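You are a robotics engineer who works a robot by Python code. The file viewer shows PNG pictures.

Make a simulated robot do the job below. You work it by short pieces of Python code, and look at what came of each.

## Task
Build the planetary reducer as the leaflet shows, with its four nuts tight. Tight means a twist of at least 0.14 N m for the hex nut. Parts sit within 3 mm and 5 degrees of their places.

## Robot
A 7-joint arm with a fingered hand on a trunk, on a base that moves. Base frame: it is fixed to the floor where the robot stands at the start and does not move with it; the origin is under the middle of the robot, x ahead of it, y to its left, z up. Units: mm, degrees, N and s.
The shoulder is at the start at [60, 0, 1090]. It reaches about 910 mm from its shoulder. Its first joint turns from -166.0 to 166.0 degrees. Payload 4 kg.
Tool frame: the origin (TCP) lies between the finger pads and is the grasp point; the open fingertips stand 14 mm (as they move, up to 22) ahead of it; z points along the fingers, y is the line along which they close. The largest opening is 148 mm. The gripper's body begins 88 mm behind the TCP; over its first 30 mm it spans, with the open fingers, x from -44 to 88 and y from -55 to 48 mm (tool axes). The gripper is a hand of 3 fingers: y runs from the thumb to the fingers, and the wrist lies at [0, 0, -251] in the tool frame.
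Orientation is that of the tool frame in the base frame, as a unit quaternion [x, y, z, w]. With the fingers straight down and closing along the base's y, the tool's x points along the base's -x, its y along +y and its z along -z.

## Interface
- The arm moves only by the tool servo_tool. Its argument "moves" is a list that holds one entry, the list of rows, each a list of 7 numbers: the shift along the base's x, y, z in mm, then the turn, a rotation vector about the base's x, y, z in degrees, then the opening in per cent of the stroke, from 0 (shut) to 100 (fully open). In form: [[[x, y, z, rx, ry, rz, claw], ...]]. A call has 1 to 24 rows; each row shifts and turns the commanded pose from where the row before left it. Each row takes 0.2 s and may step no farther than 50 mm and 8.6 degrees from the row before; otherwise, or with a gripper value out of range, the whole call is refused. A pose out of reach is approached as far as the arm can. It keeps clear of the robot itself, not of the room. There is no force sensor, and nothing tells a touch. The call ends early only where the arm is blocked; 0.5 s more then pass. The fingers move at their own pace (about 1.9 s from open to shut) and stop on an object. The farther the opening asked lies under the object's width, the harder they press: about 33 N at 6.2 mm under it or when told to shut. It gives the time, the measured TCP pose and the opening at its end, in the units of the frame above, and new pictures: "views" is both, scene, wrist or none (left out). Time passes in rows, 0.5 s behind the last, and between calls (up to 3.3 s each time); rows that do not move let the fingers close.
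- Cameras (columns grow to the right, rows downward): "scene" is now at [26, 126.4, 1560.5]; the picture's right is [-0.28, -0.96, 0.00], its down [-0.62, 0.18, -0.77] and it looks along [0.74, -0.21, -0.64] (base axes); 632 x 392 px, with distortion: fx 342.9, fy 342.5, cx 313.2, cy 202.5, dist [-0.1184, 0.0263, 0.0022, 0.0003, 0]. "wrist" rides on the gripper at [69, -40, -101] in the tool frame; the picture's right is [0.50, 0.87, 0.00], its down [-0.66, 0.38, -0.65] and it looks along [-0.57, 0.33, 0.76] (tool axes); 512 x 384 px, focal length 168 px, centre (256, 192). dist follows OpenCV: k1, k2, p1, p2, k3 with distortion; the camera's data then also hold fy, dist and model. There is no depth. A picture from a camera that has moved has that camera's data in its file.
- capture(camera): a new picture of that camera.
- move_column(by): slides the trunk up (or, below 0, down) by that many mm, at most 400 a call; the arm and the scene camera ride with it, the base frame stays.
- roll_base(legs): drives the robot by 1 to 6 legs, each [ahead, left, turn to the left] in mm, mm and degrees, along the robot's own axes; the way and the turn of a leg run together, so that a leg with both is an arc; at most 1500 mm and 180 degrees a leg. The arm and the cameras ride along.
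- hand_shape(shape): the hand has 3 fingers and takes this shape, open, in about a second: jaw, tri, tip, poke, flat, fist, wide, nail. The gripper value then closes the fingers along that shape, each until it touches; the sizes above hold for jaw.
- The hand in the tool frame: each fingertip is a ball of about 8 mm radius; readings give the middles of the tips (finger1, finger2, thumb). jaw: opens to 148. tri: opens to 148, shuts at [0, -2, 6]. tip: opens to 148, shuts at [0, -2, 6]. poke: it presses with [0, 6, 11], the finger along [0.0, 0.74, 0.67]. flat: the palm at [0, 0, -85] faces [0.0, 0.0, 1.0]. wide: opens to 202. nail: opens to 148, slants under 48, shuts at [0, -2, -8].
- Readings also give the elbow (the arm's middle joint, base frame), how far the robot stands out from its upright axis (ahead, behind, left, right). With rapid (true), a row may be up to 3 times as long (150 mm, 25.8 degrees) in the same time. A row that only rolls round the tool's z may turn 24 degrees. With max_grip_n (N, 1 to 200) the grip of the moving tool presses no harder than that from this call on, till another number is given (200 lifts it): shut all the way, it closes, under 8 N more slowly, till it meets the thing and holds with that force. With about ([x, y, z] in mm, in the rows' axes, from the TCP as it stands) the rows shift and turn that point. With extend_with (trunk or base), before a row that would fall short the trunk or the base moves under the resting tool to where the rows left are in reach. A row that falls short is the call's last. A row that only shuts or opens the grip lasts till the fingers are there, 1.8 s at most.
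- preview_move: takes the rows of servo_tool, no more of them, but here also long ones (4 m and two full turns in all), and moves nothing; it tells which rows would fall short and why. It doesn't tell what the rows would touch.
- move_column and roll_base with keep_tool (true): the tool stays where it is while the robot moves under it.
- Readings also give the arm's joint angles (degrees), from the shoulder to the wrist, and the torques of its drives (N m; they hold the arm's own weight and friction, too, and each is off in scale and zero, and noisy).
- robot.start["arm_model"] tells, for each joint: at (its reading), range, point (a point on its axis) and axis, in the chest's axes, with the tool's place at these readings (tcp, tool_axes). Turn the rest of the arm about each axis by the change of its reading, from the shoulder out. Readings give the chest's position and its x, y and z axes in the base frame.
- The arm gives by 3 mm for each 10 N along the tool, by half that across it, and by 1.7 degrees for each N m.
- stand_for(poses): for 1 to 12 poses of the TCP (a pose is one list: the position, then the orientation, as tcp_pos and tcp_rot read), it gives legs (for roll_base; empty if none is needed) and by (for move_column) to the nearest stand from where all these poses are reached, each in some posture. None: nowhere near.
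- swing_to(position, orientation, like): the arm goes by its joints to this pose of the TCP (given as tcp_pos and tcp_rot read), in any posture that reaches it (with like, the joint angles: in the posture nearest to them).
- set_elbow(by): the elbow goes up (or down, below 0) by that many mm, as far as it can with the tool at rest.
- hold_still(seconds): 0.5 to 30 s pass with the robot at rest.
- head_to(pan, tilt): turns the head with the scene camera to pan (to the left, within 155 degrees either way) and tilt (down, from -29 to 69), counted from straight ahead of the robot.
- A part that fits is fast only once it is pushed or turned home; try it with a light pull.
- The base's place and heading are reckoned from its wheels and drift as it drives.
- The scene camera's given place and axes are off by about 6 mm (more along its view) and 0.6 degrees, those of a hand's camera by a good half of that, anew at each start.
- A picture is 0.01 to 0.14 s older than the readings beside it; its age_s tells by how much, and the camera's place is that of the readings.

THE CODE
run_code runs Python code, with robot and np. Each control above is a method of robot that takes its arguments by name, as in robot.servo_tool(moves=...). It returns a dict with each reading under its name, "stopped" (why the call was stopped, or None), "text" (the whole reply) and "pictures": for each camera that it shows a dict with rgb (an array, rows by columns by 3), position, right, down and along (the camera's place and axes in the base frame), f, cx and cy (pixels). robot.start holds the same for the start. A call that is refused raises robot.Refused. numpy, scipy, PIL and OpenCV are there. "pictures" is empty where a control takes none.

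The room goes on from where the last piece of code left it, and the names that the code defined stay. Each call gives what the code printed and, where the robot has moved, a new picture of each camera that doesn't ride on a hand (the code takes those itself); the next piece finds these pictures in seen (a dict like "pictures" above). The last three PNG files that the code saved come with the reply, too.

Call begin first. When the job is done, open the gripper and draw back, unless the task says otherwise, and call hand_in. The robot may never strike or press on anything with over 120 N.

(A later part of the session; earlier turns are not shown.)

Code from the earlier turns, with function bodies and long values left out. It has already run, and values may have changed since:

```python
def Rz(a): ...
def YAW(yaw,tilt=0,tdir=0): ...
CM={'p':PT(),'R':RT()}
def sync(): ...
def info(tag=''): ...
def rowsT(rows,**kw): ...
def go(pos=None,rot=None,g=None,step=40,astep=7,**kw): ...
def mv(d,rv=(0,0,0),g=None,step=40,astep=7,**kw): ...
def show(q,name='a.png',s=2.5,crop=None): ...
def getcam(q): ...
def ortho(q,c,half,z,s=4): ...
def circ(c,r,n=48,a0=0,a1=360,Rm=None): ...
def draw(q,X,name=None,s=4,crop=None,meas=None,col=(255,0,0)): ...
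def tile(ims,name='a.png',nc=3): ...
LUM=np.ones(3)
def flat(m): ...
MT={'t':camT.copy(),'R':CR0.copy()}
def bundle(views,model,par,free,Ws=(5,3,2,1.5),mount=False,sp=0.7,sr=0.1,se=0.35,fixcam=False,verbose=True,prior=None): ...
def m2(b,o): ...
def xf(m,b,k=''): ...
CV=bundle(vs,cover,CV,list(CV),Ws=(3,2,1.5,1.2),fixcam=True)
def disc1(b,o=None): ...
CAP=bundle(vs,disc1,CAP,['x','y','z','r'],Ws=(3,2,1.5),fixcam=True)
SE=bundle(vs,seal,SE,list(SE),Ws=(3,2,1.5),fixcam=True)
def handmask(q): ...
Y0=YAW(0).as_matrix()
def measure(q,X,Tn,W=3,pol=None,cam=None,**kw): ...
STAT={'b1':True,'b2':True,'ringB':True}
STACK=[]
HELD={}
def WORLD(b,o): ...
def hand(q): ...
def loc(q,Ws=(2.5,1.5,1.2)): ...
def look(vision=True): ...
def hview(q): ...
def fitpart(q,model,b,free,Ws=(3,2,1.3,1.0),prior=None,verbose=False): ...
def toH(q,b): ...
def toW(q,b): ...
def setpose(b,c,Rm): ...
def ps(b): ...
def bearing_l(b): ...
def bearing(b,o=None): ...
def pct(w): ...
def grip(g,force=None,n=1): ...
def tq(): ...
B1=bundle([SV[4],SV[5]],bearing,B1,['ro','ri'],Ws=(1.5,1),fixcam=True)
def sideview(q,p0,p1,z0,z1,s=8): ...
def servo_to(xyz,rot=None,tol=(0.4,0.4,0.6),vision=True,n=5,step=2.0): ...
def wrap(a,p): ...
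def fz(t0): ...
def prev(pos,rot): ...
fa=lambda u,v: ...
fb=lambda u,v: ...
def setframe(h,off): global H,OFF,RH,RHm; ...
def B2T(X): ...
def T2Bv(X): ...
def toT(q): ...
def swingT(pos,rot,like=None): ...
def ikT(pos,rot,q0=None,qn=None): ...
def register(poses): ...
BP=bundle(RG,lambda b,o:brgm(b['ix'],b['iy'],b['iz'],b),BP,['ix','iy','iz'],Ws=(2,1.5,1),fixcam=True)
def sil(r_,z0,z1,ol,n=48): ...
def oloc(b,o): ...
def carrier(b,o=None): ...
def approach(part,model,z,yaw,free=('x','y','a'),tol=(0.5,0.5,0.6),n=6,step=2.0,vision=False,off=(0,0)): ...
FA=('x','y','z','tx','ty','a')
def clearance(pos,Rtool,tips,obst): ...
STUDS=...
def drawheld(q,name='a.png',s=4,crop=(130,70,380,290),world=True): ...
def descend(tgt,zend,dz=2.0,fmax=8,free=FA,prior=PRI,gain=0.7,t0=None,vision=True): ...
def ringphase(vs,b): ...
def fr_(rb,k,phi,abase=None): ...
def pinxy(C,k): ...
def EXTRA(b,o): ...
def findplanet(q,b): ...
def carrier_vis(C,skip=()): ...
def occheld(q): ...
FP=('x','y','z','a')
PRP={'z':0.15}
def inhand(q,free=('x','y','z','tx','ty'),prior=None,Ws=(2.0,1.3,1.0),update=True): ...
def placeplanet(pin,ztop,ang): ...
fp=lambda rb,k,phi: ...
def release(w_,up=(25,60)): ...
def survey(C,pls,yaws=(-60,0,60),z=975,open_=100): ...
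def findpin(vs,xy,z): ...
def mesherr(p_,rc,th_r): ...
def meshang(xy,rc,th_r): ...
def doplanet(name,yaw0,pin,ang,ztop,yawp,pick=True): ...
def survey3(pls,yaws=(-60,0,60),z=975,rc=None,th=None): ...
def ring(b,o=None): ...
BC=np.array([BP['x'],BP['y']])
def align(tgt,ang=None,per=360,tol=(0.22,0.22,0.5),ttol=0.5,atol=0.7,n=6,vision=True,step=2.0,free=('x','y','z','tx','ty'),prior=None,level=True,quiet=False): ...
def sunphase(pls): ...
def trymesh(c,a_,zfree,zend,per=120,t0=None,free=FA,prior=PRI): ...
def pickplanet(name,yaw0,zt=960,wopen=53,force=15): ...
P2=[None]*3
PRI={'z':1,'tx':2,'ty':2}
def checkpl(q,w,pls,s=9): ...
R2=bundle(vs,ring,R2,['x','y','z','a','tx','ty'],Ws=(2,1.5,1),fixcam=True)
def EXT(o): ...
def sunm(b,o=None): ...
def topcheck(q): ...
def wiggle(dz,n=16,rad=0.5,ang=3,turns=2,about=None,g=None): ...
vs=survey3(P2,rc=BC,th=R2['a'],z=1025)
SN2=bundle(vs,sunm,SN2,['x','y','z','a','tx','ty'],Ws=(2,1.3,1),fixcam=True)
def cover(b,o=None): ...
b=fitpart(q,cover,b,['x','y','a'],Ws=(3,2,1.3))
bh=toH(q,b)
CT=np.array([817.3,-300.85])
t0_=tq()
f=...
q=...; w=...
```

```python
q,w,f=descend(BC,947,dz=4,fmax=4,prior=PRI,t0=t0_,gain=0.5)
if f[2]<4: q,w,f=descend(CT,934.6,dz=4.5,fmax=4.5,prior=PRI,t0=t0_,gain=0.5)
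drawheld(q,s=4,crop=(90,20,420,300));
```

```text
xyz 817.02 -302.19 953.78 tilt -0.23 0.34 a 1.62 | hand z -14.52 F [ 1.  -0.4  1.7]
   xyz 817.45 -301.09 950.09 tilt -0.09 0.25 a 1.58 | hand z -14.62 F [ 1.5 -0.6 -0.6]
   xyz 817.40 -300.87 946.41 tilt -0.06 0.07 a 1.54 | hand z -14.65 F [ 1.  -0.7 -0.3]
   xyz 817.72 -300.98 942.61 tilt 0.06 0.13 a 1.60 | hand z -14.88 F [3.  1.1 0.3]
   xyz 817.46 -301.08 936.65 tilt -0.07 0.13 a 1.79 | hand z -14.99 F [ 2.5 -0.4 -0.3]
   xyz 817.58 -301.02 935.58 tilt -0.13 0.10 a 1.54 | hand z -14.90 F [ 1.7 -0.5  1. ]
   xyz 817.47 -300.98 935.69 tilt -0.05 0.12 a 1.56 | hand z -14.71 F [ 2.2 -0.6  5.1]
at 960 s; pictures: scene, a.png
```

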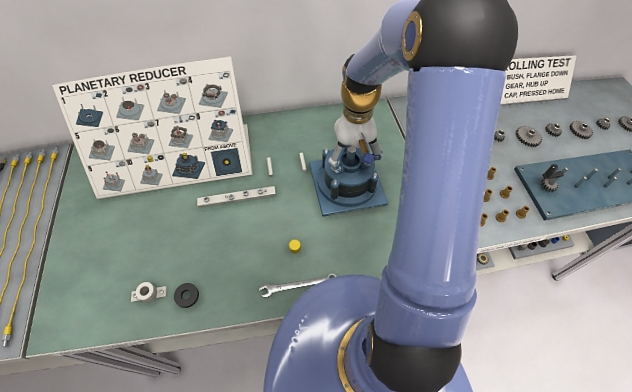

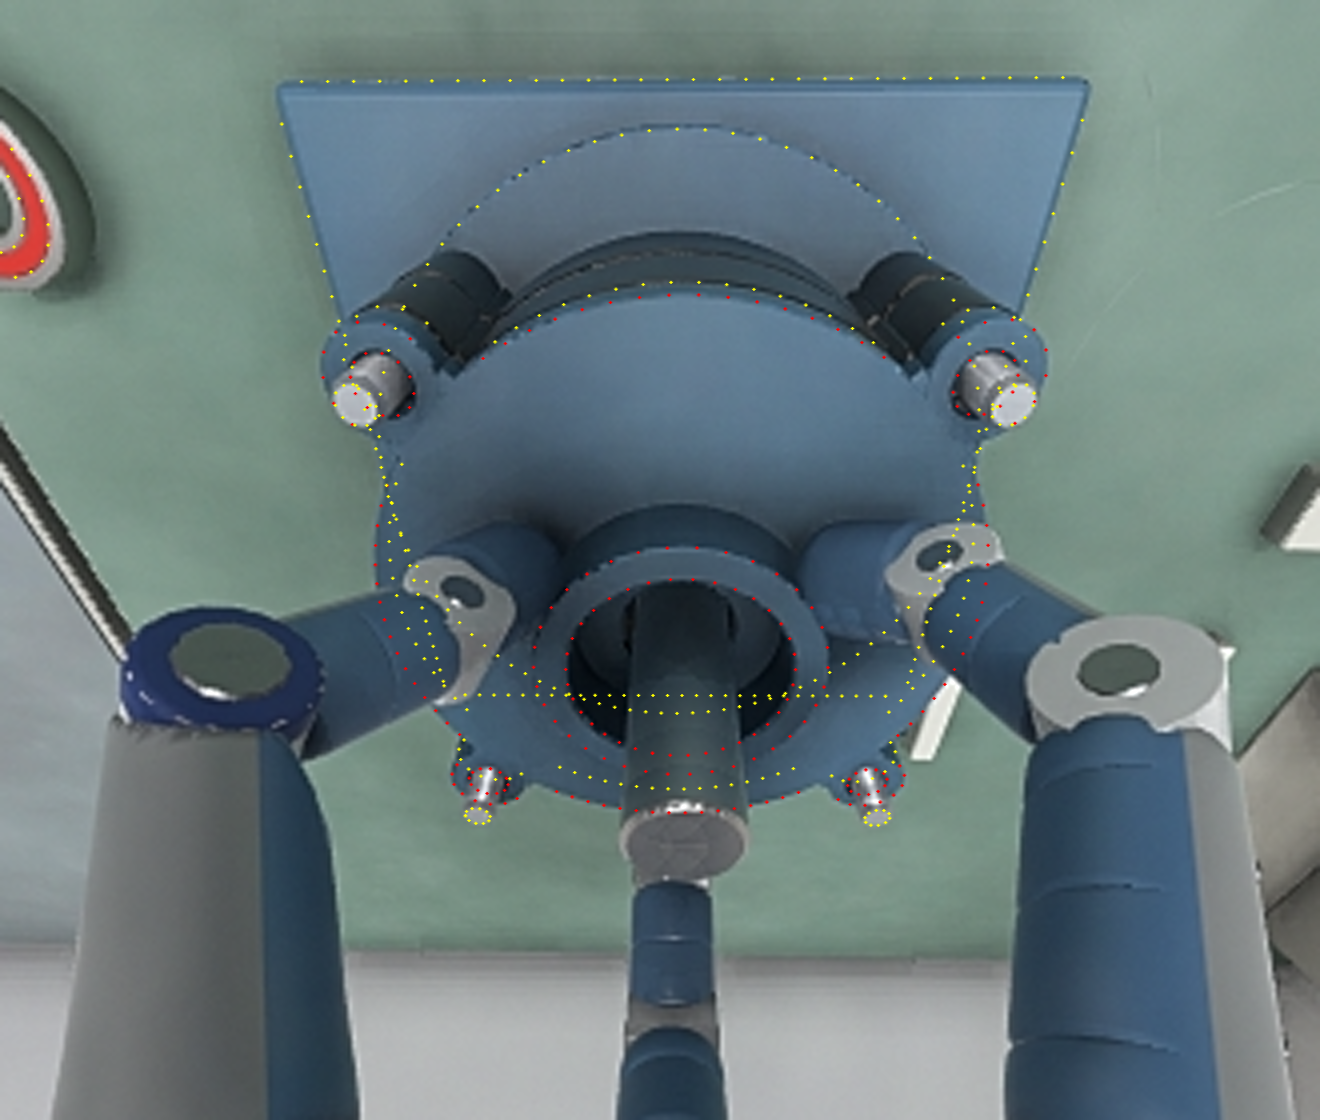

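```python
CV2=dict(w,tx=0,ty=0)
grip(pct(75),200,2);HELD.clear();mv([0,0,70],step=7)
STACK[:]=[(*BC,59.5,879,935),(*BC,26.5,935,950),(*BC,10.5,926,989)]+[(s_[0],s_[1],8,879,935) for s_ in STUDS]+[(s_[0],s_[1],4.5,935,945) for s_ in STUDS]
def EXT(o): return []
vs=[]
for y_ in (0,-60,-120,-180,-90,60):
    go([*BC,1022],YAW(y_),g=100);vs.append(look())
for q in vs: q['occ']=[(*BC,10.5,926,989)]+[(s_[0],s_[1],4.3,935,947) for s_ in STUDS]
CV2=bundle(vs,cover,CV2,['x','y','z','a','tx','ty'],Ws=(2,1.5,1),fixcam=True);CV2.update(tx=0,ty=0)
for q in vs: q['occ']=None
TOP=bundle(vs,disc1,dict(x=817.5,y=-300.6,z=988.7,r=9.4,pol=-LUM),['x','y','z','r'],Ws=(2,1.5,1),fixcam=True)
def EXT(o): return [e for e in cover(CV2) if e[3]!='hole']
tile([draw(x,flat(cover(CV2))[0],s=4) for x in vs[:3]],'a.png',3)
```

```text
grip 78.3 [[44.7, 26.5, 5.7], [-39.1, 22.9, 4.7], [-0.1, -45.7, 5.9]]
x=817.74(0.03) y=-301.02(0.03) z=935.54(0.08) a=1.57(0.05) tx=-0.05(0.09) ty=-0.14(0.10) | n,med [170.33   0.22]
x=818.17(0.07) y=-300.69(0.08) z=988.66(0.14) r=9.35(0.05) | n,med [27.17  0.27]
at 980 s; pictures: scene, a.png
```

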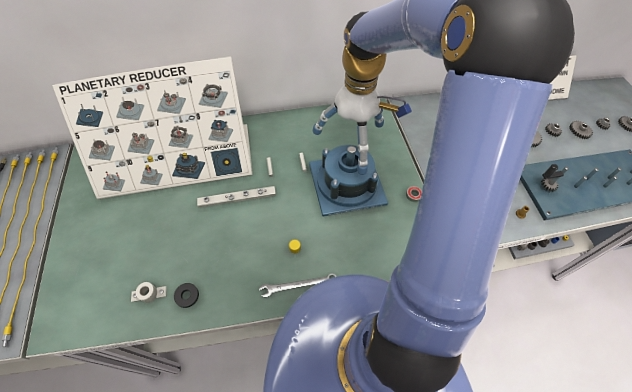

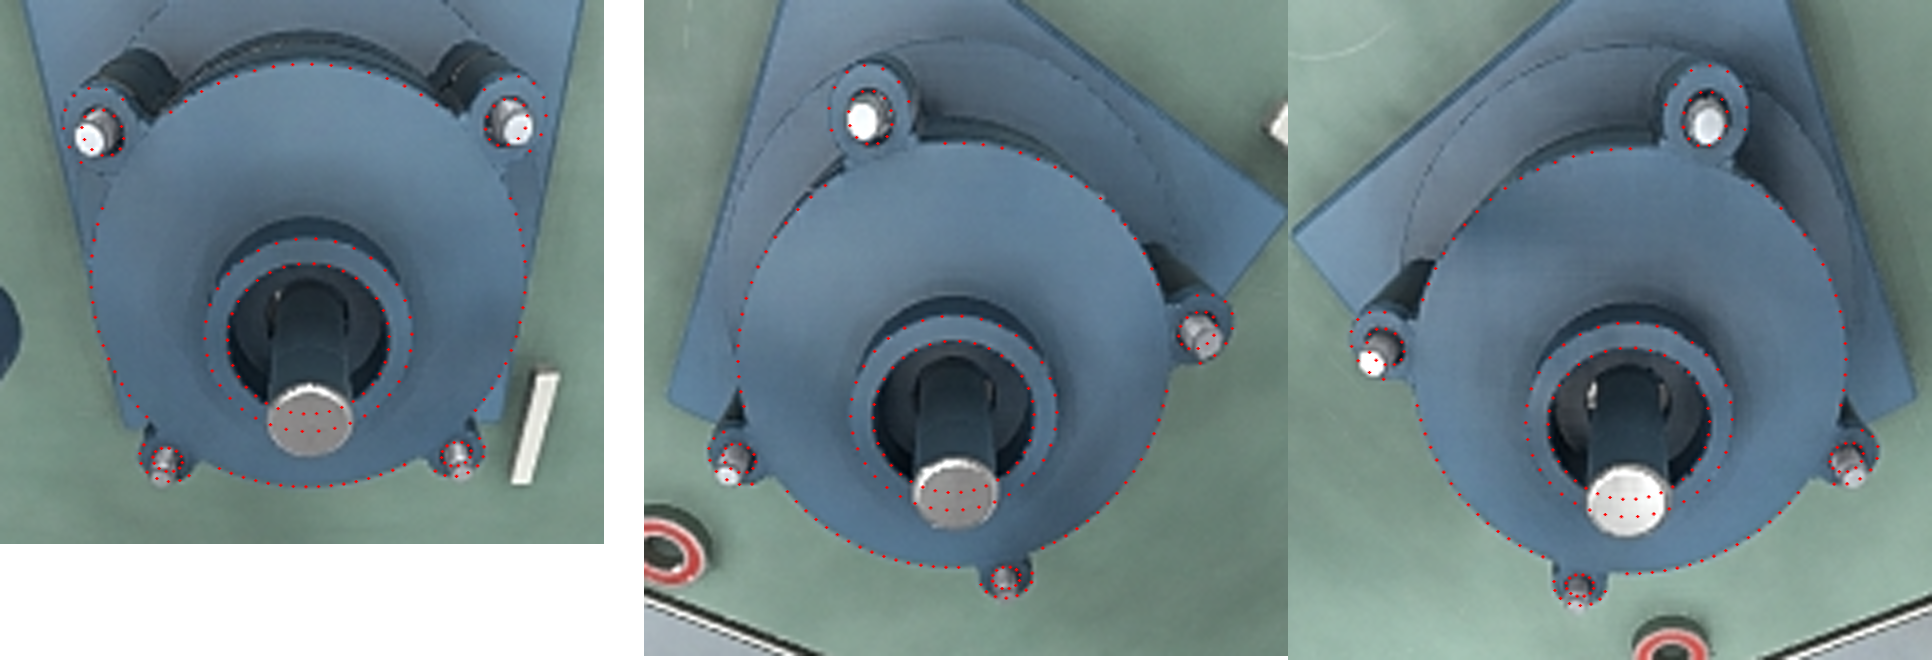

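```python
STAT['b2']=False
B2=dict(B1,x=BP['b2x'],y=BP['b2y'],z=BP['bz'])
go([760,-440,1030],YAW(0),g=pct(58));go([B2['x'],B2['y'],1000]);go([B2['x'],B2['y'],900],step=15)
q,b=approach(B2,bearing,878,0,free=('x','y'),tol=(1,1,2))
q,b=approach(B2,bearing,865,0,free=('x','y'),tol=(0.6,0.6,0.6))
grip(0,6,2);grip(0,15,2)
q=look(False);b=fitpart(q,bearing,b,['x','y']);bh=toH(q,b);print(ps(bh))
HELD.update(b=bh,cyl=[(21,-12,0)],model=bearing);HELD['z0']=bh['z']
FB=('x','y','z','tx','ty');PRB={'z':0.2,'tx':1,'ty':1}
mv([0,0,20],step=4);q=look(False);print(ps(inhand(q,FB,PRB)))
mv([0,0,145],step=20);TP=np.array([TOP['x'],TOP['y']]);go([*TP,1030],YAW(0),step=20)
q,w=align([*TP,1010],tol=(0.8,0.8,1.5),ttol=0.8,free=FB,prior=PRB,quiet=True)
q,w=align([*TP,1002.5],tol=(0.35,0.35,0.8),ttol=0.8,free=FB,prior=PRB,quiet=True)
t0_=tq()
q,w,f=descend(TP,993,dz=3.5,fmax=3.5,free=FB,prior=PRB,t0=t0_,gain=0.5)
drawheld(q,s=5,crop=(160,70,350,250));
```

```text
approach 1 err [ 0.04 -0.93 -0.03] [-0.04  0.01 -0.09] xyz 753.76 -465.24 861.43 tilt 0.00 0.00 a 0.00
 approach 2 err [ 0.31 -0.01  0.04] [-0.06  0.12 -0.09] xyz 754.23 -465.09 861.43 tilt 0.00 0.00 a 0.00
grip 38.2 [[22.8, 13.6, 5.7], [-23.9, 14.6, 5.1], [0.1, -25.6, 6.2]]
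grip 39.0 [[22.5, 12.7, 5.4], [-23.2, 14.1, 5.1], [0.2, -25.2, 5.2]]
xyz 1.09 0.44 -3.49 tilt 0.17 0.01 a 0.17
xyz 1.07 0.41 -3.43 tilt 0.38 -0.75 a 0.17
 al 2 err [-0.02  0.62 -0.08] rot [-0.09 -0.07  0.  ] | hand xyz 1.01 0.42 -3.47 tilt 0.40 -1.43 a 0.17
 al 6 err [ 0.33 -0.36 -0.17] rot [-0.01  0.06  0.  ] | hand xyz 1.20 0.23 -3.47 tilt 0.37 -1.51 a 0.17
   xyz 818.09 -300.03 1000.24 tilt -0.05 -0.26 a 0.44 | hand z -3.46 F [ 0.1  0.9 -0. ]
   xyz 817.67 -301.28 995.29 tilt -0.03 -0.34 a 0.40 | hand z -3.47 F [0.3 0.7 0.5]
   xyz 818.28 -300.85 992.59 tilt 0.10 -0.44 a 0.49 | hand z -3.46 F [-0.1  0.7  0.5]
at 1008 s; pictures: scene, a.png
```

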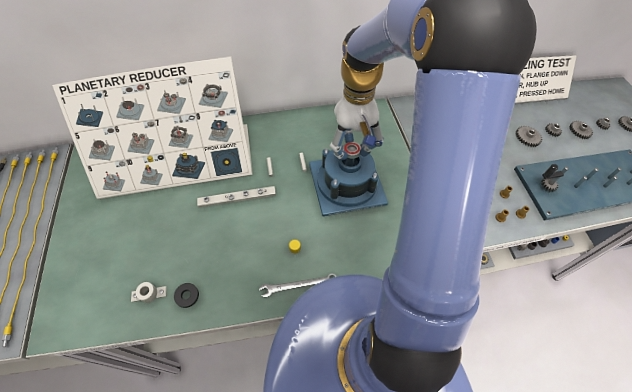

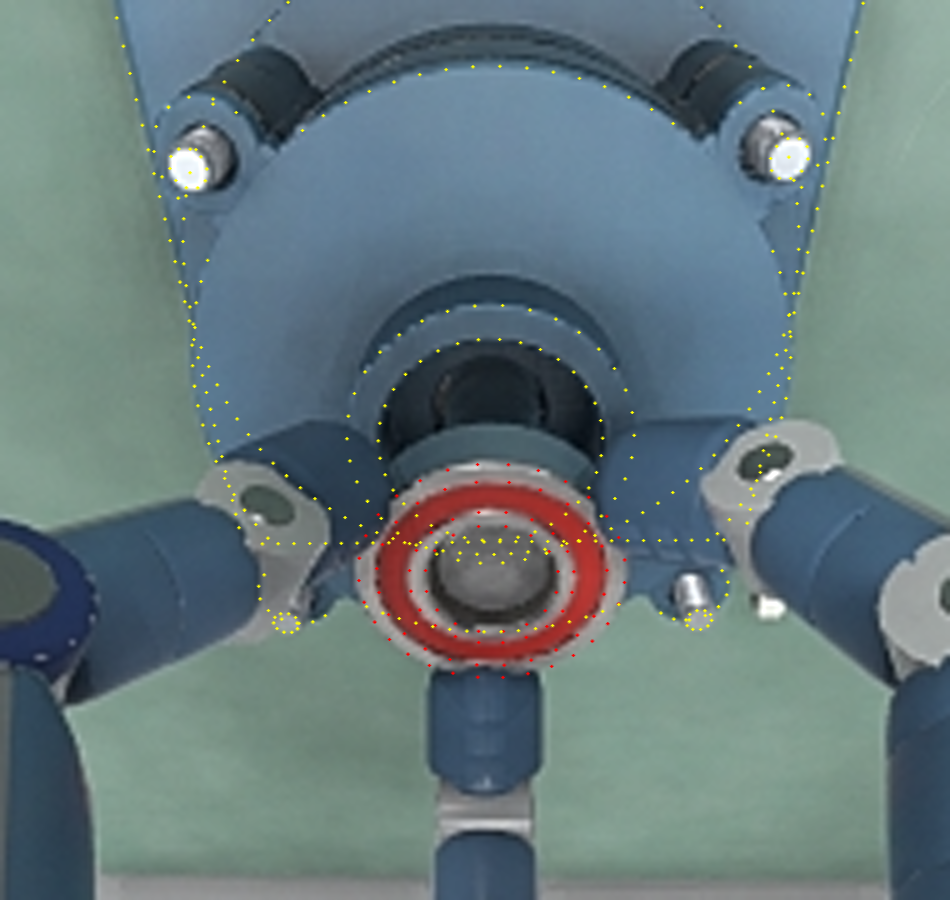

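```python
def hview(q):
    h={k:q[k] for k in('rgb','f','cx','cy','cam','r')};h['fit']=(Y0@MT['t'],Y0@MT['R']);h['mask']=handmask(q)
    if HELD.get('shaft'):
        t,Rh=hand(q);c=Rh.T@(np.array([*TP,988.7])-t);h['occ']=[(c[0],c[1],11,c[2]-60,c[2])]
    return h
HELD['shaft']=True
PC=np.array([CV2['x'],CV2['y']]);F2=('x','y','z');PR2={'z':0.15}
q,w,f=descend((PC+TP)/2,966,dz=9,fmax=3.5,free=F2,prior=PR2,t0=t0_,gain=0.6)
q,w=align([*PC,964.5],tol=(0.35,0.35,0.8),ttol=0.8,free=F2,prior=PR2,quiet=True,n=4)
q,w,f=descend(PC,961.5,dz=2,fmax=3.5,free=F2,prior=PR2,t0=t0_,gain=0.5)
drawheld(q,s=5,crop=(160,70,350,250));
```

```text
xyz 818.64 -300.48 983.13 tilt 0.03 -0.39 a 0.42 | hand z -3.48 F [1.8 0.5 0.4]
   xyz 817.36 -300.86 973.26 tilt 0.03 -0.40 a 0.42 | hand z -3.46 F [3.1 0.4 1. ]
   xyz 817.86 -300.92 966.20 tilt 0.03 -0.40 a 0.41 | hand z -3.47 F [ 1.6  0.3 -0.5]
 al 1 err [-0.22 -0.26 -0.21] rot [0.06 0.41 0.  ] | hand xyz 1.09 0.20 -3.48 tilt 0.36 -1.89 a 0.17
   xyz 817.42 -300.79 962.71 tilt 0.05 -0.47 a 0.37 | hand z -3.48 F [1.5 0.3 1. ]
   xyz 817.52 -300.42 962.31 tilt 0.02 -0.59 a 0.40 | hand z -3.44 F [ 1.7 -0.6  3.1]
   xyz 817.64 -300.59 962.02 tilt 0.01 -0.69 a 0.40 | hand z -3.43 F [2.7 0.  5.1]
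at 1020 s; pictures: scene, a.png
```

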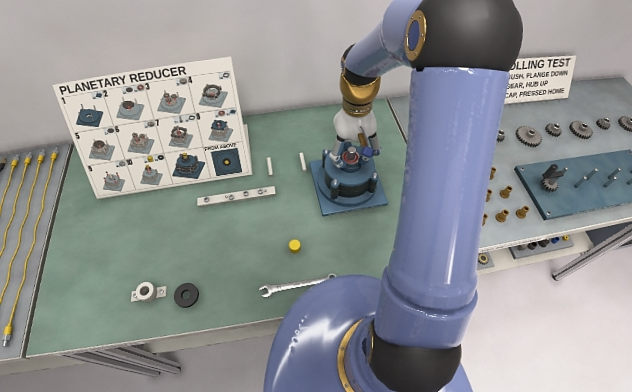

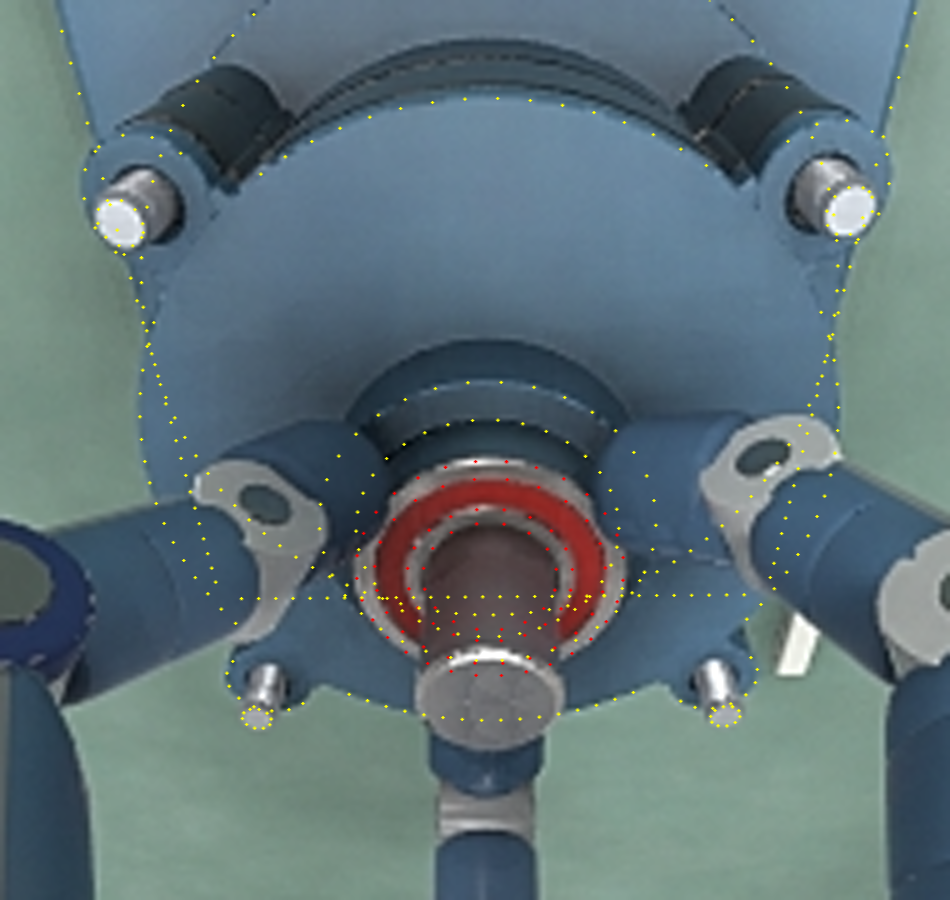

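```python
mv([0,0,1],step=0.5);grip(pct(56),200,2);HELD.clear();mv([0,0,50],step=7)
vs=[]
for y_ in (0,-60,-120,-180,-90,60):
    go([*BC,1020],YAW(y_),g=100);vs.append(look())
for q in vs: q['occ']=[(*TP,11,926,989)]
b=dict(B1,x=PC[0],y=PC[1],z=948,tx=0,ty=0)
b=bundle(vs,lambda b,o:bearing(b)[:2],b,['z'],Ws=(5,3),fixcam=True)
B2s=bundle(vs,lambda b,o:bearing(b)[:2],b,['x','y','z','tx','ty'],Ws=(2,1.3,1),fixcam=True)
TOP=bundle([dict(q,occ=None) for q in vs],disc1,TOP,['x','y','z'],Ws=(2,1.5,1),fixcam=True);TP=np.array([TOP['x'],TOP['y']])
tile([draw(x,flat(bearing(B2s))[0],s=7) for x in vs[:3]],'a.png',3)
```

```text
grip 55.8 [[30.5, 16.4, 5.3], [-31.6, 19.1, 6.5], [0.2, -36.0, 6.4]]
z=944.04(0.52) | n,med [26.33  2.14]
x=817.51(0.18) y=-301.30(0.17) z=938.94(0.31) tx=-2.09(1.94) ty=1.92(2.10) | n,med [15.5   0.37]
x=817.54(0.07) y=-300.85(0.09) z=988.77(0.14) | n,med [27.5   0.28]
at 1039 s; pictures: scene, a.png
```

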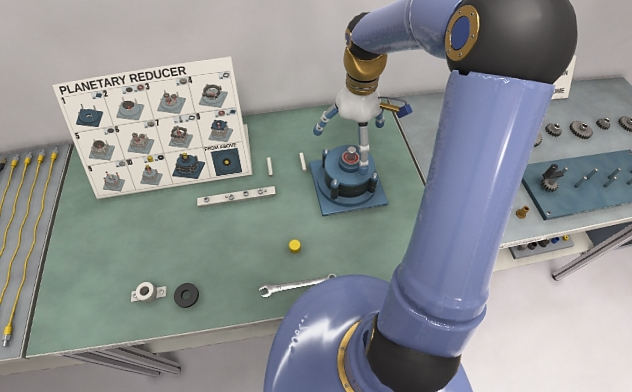

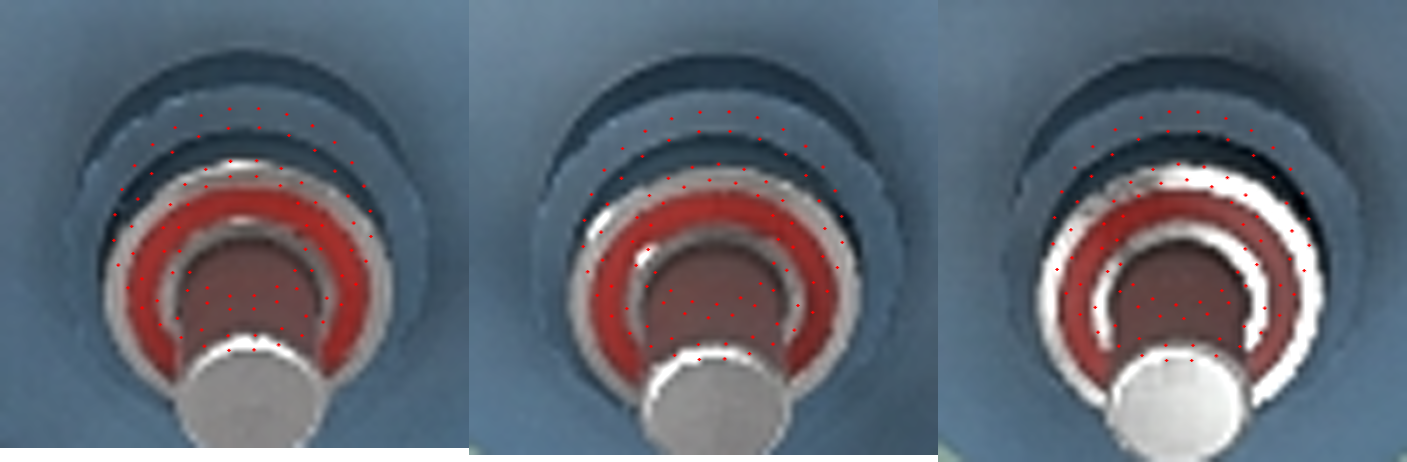

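```python
b=dict(B1,x=PC[0],y=PC[1],z=961,tx=0,ty=0)
B2s=bundle(vs,lambda b,o:bearing(b)[:3],b,['x','y','z','tx','ty'],Ws=(3,2,1.3,1),fixcam=True)
for q in vs: q['occ']=[(*TP,11,926,989),(*PC,21,950,961)]
print(ps(bundle(vs,cover,CV2,['x','y','z','a'],Ws=(1.5,1),fixcam=True)))
tile([draw(x,flat(bearing(B2s))[0],s=7) for x in vs],'a.png',3)
```

```text
x=817.31(0.05) y=-300.82(0.06) z=961.19(0.14) tx=0.59(0.57) ty=2.87(0.59) | n,med [54.    0.21]
x=817.78(0.03) y=-300.99(0.03) z=935.47(0.07) a=1.53(0.05) | n,med [186.17   0.27]
xyz 817.78 -300.99 935.47 tilt 0.00 0.00 a 1.53
at 1039 s; pictures: a.png
```

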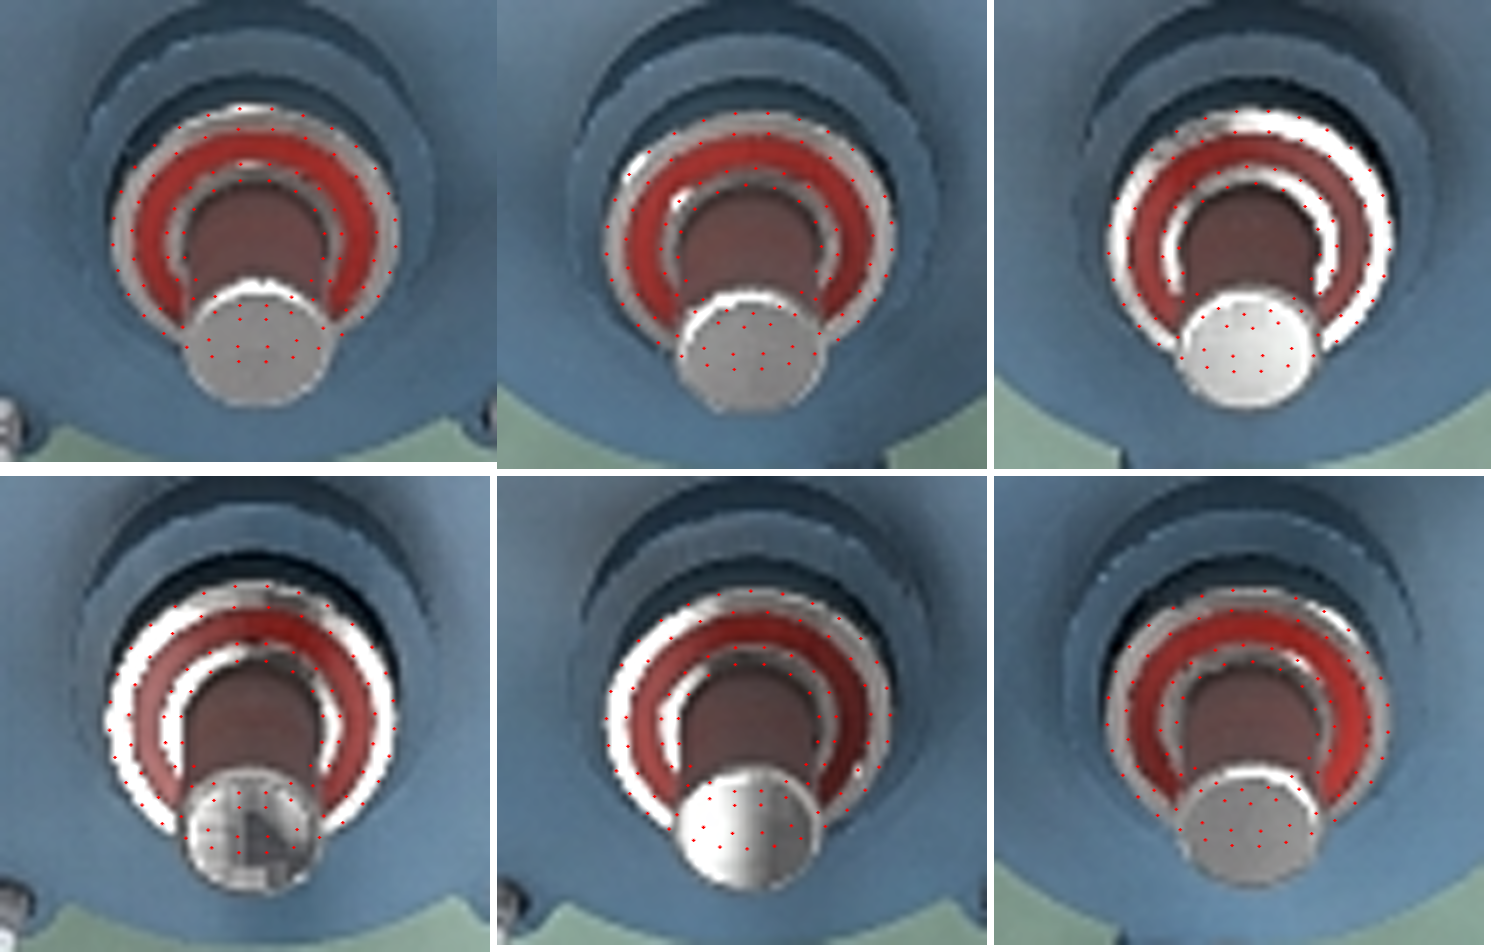

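```python
import inspect
info()
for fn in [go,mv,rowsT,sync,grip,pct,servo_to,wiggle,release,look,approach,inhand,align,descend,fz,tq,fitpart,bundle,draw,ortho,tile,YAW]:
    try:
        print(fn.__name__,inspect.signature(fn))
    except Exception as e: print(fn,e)
print(B2s); print(CV2); print(STUDS); print(STACK)
print(type(WORLD),type(EXT))
```

```text
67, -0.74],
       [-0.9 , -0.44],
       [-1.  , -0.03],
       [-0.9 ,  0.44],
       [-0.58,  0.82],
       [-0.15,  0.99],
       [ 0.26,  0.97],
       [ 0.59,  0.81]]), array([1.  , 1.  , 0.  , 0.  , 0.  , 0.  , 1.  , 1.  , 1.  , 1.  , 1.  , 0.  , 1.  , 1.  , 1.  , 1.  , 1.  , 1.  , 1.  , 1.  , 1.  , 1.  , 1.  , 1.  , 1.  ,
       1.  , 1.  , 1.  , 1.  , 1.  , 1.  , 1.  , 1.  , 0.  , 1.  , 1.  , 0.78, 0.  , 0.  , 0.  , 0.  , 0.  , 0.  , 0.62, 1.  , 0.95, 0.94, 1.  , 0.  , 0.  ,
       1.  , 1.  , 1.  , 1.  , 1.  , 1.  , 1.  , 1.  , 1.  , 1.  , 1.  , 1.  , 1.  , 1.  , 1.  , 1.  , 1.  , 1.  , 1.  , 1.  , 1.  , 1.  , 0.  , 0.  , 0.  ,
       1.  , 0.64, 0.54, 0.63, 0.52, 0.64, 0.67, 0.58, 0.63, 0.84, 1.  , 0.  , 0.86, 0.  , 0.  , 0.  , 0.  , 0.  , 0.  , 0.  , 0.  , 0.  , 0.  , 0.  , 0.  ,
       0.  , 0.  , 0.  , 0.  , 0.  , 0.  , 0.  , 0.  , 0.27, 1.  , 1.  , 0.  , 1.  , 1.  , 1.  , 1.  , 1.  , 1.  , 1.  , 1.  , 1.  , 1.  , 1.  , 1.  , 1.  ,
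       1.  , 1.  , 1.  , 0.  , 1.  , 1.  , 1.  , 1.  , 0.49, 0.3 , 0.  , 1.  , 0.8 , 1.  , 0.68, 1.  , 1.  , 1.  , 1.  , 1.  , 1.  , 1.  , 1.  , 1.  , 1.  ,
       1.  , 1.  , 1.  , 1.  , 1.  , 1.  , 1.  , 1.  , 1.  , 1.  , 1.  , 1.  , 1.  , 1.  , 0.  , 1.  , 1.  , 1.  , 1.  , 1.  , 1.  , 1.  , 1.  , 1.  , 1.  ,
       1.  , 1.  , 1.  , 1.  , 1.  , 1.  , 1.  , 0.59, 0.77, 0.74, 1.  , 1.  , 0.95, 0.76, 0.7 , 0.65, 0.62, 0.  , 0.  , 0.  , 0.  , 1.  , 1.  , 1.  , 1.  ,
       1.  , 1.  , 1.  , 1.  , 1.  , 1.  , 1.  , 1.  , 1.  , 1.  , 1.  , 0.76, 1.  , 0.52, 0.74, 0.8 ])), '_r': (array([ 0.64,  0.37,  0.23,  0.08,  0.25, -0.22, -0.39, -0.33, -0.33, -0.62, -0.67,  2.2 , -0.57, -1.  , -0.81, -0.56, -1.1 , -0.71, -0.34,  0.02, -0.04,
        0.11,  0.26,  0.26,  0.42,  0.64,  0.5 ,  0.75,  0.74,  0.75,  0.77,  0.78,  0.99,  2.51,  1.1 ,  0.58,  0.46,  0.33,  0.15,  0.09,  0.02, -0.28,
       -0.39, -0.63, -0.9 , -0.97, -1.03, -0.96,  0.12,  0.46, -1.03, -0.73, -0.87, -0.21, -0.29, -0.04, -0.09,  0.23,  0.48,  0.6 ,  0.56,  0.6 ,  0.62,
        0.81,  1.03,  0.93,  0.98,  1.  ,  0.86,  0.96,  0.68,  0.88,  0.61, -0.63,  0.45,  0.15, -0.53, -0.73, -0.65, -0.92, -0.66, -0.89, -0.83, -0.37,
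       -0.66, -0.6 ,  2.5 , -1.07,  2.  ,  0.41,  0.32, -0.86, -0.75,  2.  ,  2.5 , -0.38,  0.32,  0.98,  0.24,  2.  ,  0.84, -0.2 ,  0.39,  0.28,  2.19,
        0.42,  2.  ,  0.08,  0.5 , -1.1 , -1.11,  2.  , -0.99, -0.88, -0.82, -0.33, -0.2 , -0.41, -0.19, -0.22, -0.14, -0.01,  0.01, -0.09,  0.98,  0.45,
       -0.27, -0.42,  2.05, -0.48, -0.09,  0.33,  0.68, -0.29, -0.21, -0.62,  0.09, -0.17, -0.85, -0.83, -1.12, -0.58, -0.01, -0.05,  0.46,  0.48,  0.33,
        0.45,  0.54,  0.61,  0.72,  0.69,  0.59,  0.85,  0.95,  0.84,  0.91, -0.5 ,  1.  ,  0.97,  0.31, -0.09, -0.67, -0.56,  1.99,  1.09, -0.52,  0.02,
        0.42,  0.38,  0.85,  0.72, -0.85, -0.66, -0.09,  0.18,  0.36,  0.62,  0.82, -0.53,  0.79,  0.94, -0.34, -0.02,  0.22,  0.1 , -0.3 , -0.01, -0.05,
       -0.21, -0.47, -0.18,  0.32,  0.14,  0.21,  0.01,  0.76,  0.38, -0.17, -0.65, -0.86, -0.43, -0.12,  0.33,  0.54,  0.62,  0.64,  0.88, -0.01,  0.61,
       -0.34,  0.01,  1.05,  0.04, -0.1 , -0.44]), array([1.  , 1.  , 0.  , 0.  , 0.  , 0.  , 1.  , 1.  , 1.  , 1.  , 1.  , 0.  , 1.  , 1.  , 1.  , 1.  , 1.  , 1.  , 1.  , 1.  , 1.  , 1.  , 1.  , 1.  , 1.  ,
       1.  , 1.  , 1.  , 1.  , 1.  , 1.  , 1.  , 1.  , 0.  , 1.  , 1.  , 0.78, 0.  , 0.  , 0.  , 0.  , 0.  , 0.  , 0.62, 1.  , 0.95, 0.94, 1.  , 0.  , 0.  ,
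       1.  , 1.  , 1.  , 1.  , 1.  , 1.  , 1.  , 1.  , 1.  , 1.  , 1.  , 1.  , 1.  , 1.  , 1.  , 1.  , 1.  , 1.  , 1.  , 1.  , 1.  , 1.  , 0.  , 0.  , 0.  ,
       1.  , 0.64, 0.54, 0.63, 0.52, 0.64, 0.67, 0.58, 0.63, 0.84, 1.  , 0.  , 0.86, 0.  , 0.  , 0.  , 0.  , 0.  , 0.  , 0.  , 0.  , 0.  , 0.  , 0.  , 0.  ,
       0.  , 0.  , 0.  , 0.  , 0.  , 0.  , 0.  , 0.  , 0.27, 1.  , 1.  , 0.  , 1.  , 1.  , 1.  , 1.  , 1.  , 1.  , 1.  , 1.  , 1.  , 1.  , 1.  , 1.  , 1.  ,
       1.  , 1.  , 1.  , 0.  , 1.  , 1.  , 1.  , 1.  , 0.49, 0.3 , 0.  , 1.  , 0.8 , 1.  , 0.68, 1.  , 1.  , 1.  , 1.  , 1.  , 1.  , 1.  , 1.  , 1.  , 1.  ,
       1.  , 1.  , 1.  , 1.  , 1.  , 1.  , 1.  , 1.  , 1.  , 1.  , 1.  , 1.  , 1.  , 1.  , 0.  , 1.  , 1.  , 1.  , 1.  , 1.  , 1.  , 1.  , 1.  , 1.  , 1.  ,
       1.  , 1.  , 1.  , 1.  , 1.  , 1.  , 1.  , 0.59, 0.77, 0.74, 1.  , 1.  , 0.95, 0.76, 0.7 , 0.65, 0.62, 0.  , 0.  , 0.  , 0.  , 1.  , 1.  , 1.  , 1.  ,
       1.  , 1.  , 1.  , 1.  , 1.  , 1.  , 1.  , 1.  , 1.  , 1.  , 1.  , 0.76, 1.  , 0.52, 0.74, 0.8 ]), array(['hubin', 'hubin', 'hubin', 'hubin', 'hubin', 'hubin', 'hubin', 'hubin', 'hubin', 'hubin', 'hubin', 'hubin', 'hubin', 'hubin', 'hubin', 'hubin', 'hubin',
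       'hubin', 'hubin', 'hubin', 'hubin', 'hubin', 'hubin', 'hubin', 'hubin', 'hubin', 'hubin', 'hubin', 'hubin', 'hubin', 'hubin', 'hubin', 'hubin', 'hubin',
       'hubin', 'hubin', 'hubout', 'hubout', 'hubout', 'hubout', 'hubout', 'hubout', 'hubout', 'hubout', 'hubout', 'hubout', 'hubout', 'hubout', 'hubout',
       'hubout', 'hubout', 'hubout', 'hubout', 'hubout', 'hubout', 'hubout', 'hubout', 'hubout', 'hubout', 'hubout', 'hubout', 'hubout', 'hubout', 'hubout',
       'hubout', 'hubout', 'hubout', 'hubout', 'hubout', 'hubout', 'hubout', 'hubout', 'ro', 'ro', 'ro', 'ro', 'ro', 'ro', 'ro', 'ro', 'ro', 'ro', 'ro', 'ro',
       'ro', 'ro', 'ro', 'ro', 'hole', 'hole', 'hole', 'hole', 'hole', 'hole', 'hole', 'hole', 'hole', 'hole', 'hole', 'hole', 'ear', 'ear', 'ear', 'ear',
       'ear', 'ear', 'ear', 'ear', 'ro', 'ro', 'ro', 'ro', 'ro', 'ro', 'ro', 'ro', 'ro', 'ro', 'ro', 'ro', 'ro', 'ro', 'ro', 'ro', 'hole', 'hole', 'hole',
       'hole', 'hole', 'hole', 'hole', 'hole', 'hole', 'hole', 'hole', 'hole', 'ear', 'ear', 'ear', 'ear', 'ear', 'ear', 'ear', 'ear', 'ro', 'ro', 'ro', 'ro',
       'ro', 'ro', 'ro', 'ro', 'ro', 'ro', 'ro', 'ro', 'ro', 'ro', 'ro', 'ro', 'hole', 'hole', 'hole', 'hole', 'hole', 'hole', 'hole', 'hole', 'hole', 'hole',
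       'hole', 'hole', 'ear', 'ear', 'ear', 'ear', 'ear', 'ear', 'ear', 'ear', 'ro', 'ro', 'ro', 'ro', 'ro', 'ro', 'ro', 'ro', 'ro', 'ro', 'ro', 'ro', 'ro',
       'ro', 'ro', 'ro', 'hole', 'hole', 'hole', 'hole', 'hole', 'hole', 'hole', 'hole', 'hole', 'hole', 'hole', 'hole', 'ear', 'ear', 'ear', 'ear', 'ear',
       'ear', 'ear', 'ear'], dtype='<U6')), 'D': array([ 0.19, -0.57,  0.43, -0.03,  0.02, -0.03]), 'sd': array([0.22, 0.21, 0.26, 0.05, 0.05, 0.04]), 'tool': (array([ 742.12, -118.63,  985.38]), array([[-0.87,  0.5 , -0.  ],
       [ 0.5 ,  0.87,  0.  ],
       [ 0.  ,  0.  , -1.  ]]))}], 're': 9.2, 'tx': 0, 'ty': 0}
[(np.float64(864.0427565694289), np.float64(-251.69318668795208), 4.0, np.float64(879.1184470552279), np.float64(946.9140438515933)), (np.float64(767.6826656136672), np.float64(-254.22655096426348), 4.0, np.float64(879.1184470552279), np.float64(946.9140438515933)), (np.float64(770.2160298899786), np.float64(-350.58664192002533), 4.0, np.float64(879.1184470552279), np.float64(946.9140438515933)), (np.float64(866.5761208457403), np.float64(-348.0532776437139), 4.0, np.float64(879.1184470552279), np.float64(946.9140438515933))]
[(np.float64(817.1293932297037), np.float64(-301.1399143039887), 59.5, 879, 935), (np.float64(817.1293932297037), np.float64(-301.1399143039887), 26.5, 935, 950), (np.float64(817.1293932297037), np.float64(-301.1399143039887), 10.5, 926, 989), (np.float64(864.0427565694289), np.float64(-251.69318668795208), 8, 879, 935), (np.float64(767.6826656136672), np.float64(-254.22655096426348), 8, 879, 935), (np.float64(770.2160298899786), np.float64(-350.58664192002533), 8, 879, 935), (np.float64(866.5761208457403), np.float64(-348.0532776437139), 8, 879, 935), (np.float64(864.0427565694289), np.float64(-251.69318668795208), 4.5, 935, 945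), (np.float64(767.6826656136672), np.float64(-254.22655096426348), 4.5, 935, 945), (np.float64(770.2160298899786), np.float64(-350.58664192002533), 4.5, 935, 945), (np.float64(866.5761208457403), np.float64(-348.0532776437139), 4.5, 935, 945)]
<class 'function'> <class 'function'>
at 1039 s; pictures: none, as the robot has not moved
```

```python
info()
def short(d): return {k:(round(float(v),2) if np.isscalar(v) else '..') for k,v in d.items()}
print(short(B2s)); print(short(CV2)); print(short(SE)); print(short(CAP))
print(FB,PRB,F2,PR2)
```

```text
 t 1039.2 cmd [ 817.8 -301.4 1021.4] err [-0.7 -1.   0.6] rot err [-0.03 -0.01  0.03] w 147.1 J [25.7, 27.0, 25.2, 103.1, -14.0, 53.3, -114.7] cz 1153.0
{'x': 817.31, 'y': -300.82, 'z': 961.19, 'a': 0.0, 'ro': 20.7, 'ri': 10.42, 'tx': 0.59, 'ty': 2.87}
{'x': 817.74, 'y': -301.02, 'z': 935.54, 'a': 1.57, 'rro': 60.7, 'rs': 68.03, 'rh': 4.9, 'hh': 15.51, 'rhi': 21.65, 'rho': 27.65, 'vs': '..', 're': 9.2, 'tx': 0.0, 'ty': 0.0}
{'x': 584.91, 'y': 112.0, 'z': 860.36, 'ro': 27.48, 'ri': 10.95, 'vs': '..'}
{'x': 658.73, 'y': -139.86, 'z': 871.49, 'r': 13.05, 'pol': '..', 'vs': '..'}
('x', 'y', 'z', 'tx', 'ty') {'z': 0.2, 'tx': 1, 'ty': 1} ('x', 'y', 'z') {'z': 0.15}
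at 1039 s; pictures: none, as the robot has not moved
```

```python
q=look()
show(q,'a.png',s=3.5)
print(q.keys())
```

```text
dict_keys(['position', 'right', 'down', 'along', 'f', 'cx', 'cy', 'age_s', 'rgb', 'tcp', 'R', 'cp', 'cR', 'J', 'cam', 'r', 'occ', 'img', 'mask', '_m', '_r', 'fit', 'D', 'sd', 'tool'])
at 1039 s; pictures: a.png
```

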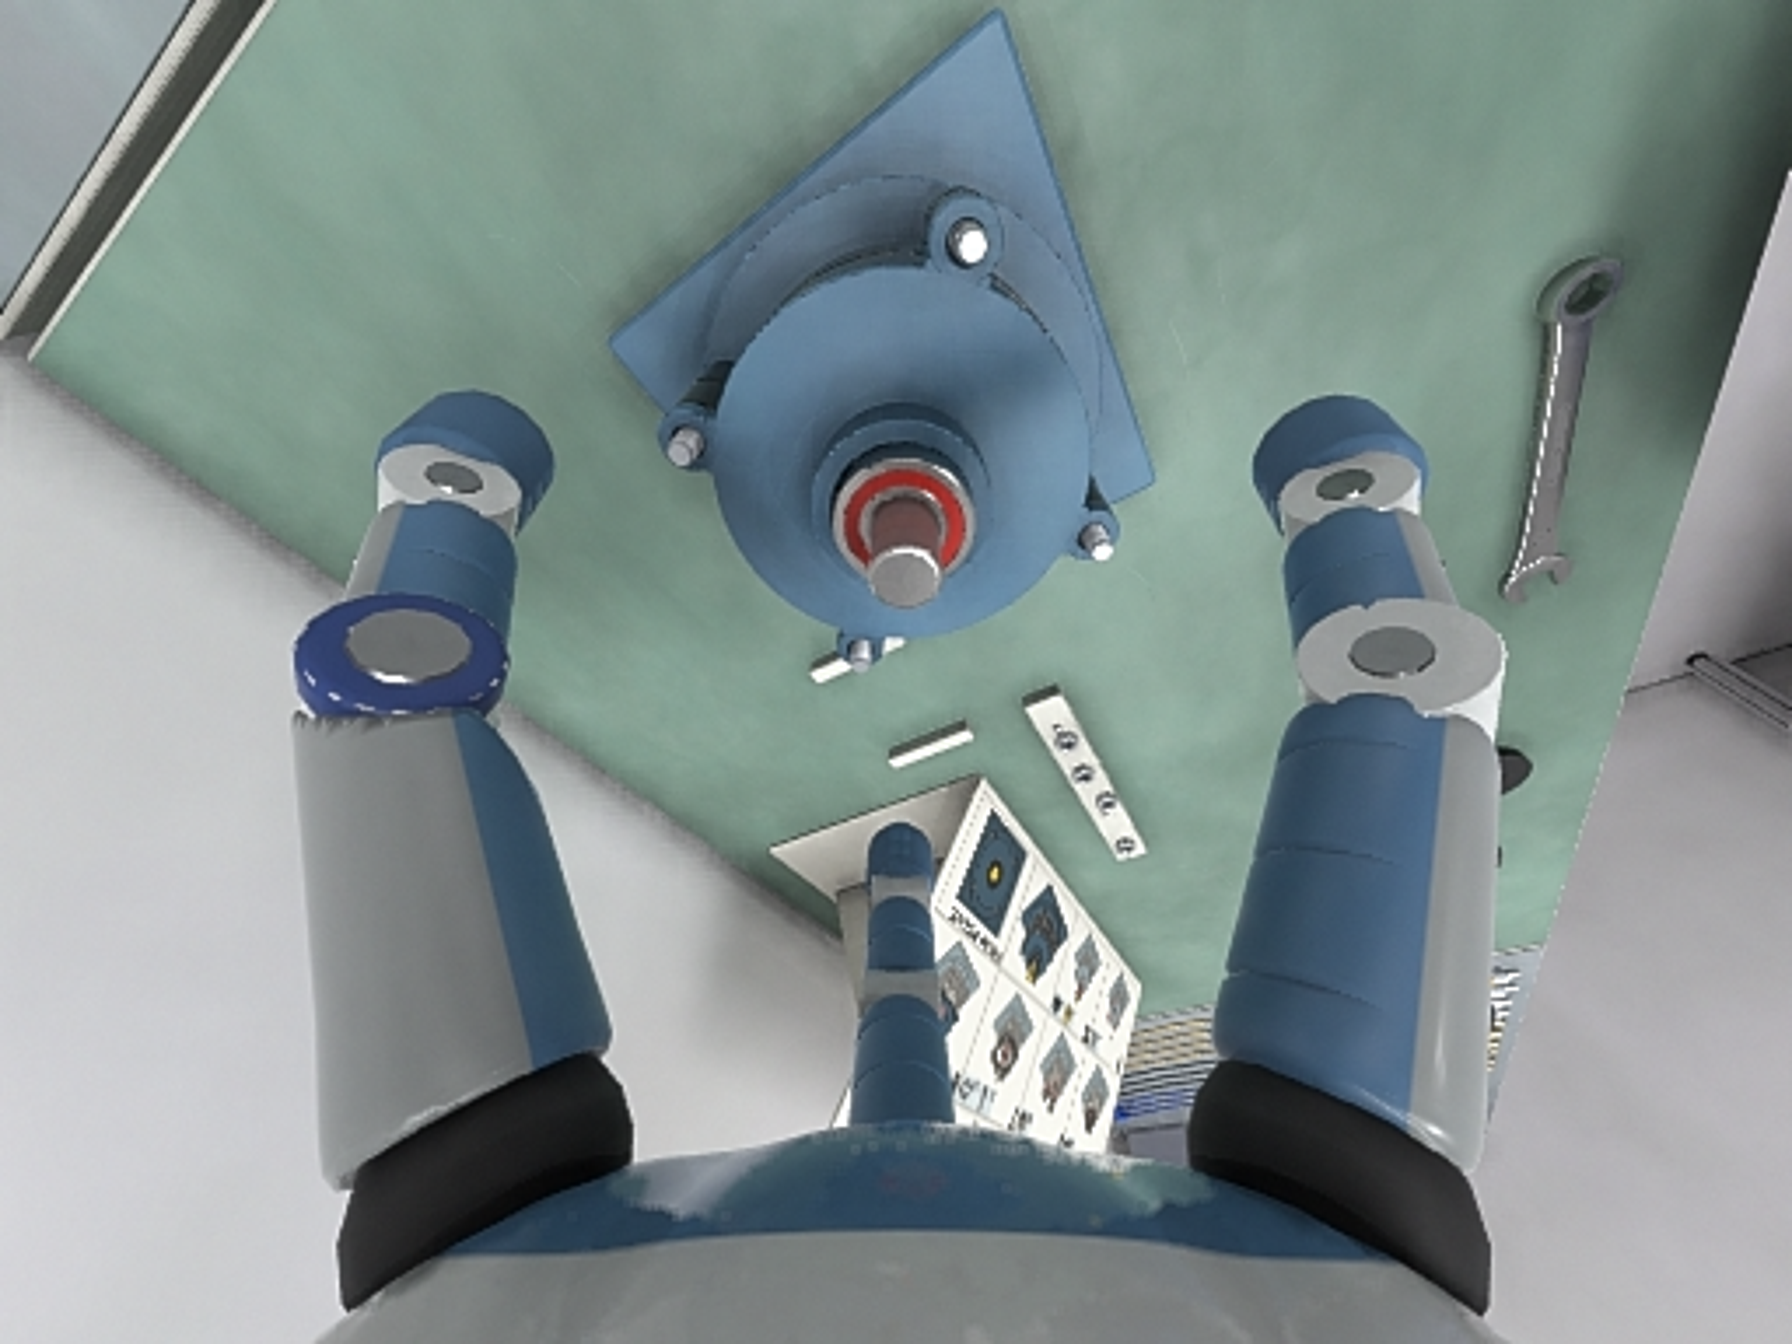

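```python
grip(pct(24),200,2)
q=servo_to([817.6,-300.9,1010],YAW(60))
print(CM['p'],q['r']['fingertips'])
go([817.6,-300.9,985],YAW(60),step=4)
q=servo_to([817.6,-300.9,979.5],YAW(60))
print(CM['p'])
t0_=tq()
show(q,'a.png',s=6,crop=(170,70,350,250))
```

```text
grip 23.9 [[13.3, 8.0, 4.6], [-12.9, 8.3, 3.8], [0.1, -18.5, 4.3]]
[ 817.63 -301.17 1010.3 ] [[17.2, 9.6, 4.8], [-17.6, 9.3, 6.0], [-0.2, -20.8, 5.5]]
[ 818.05 -301.83  979.11]
at 1050 s; pictures: scene, a.png
```

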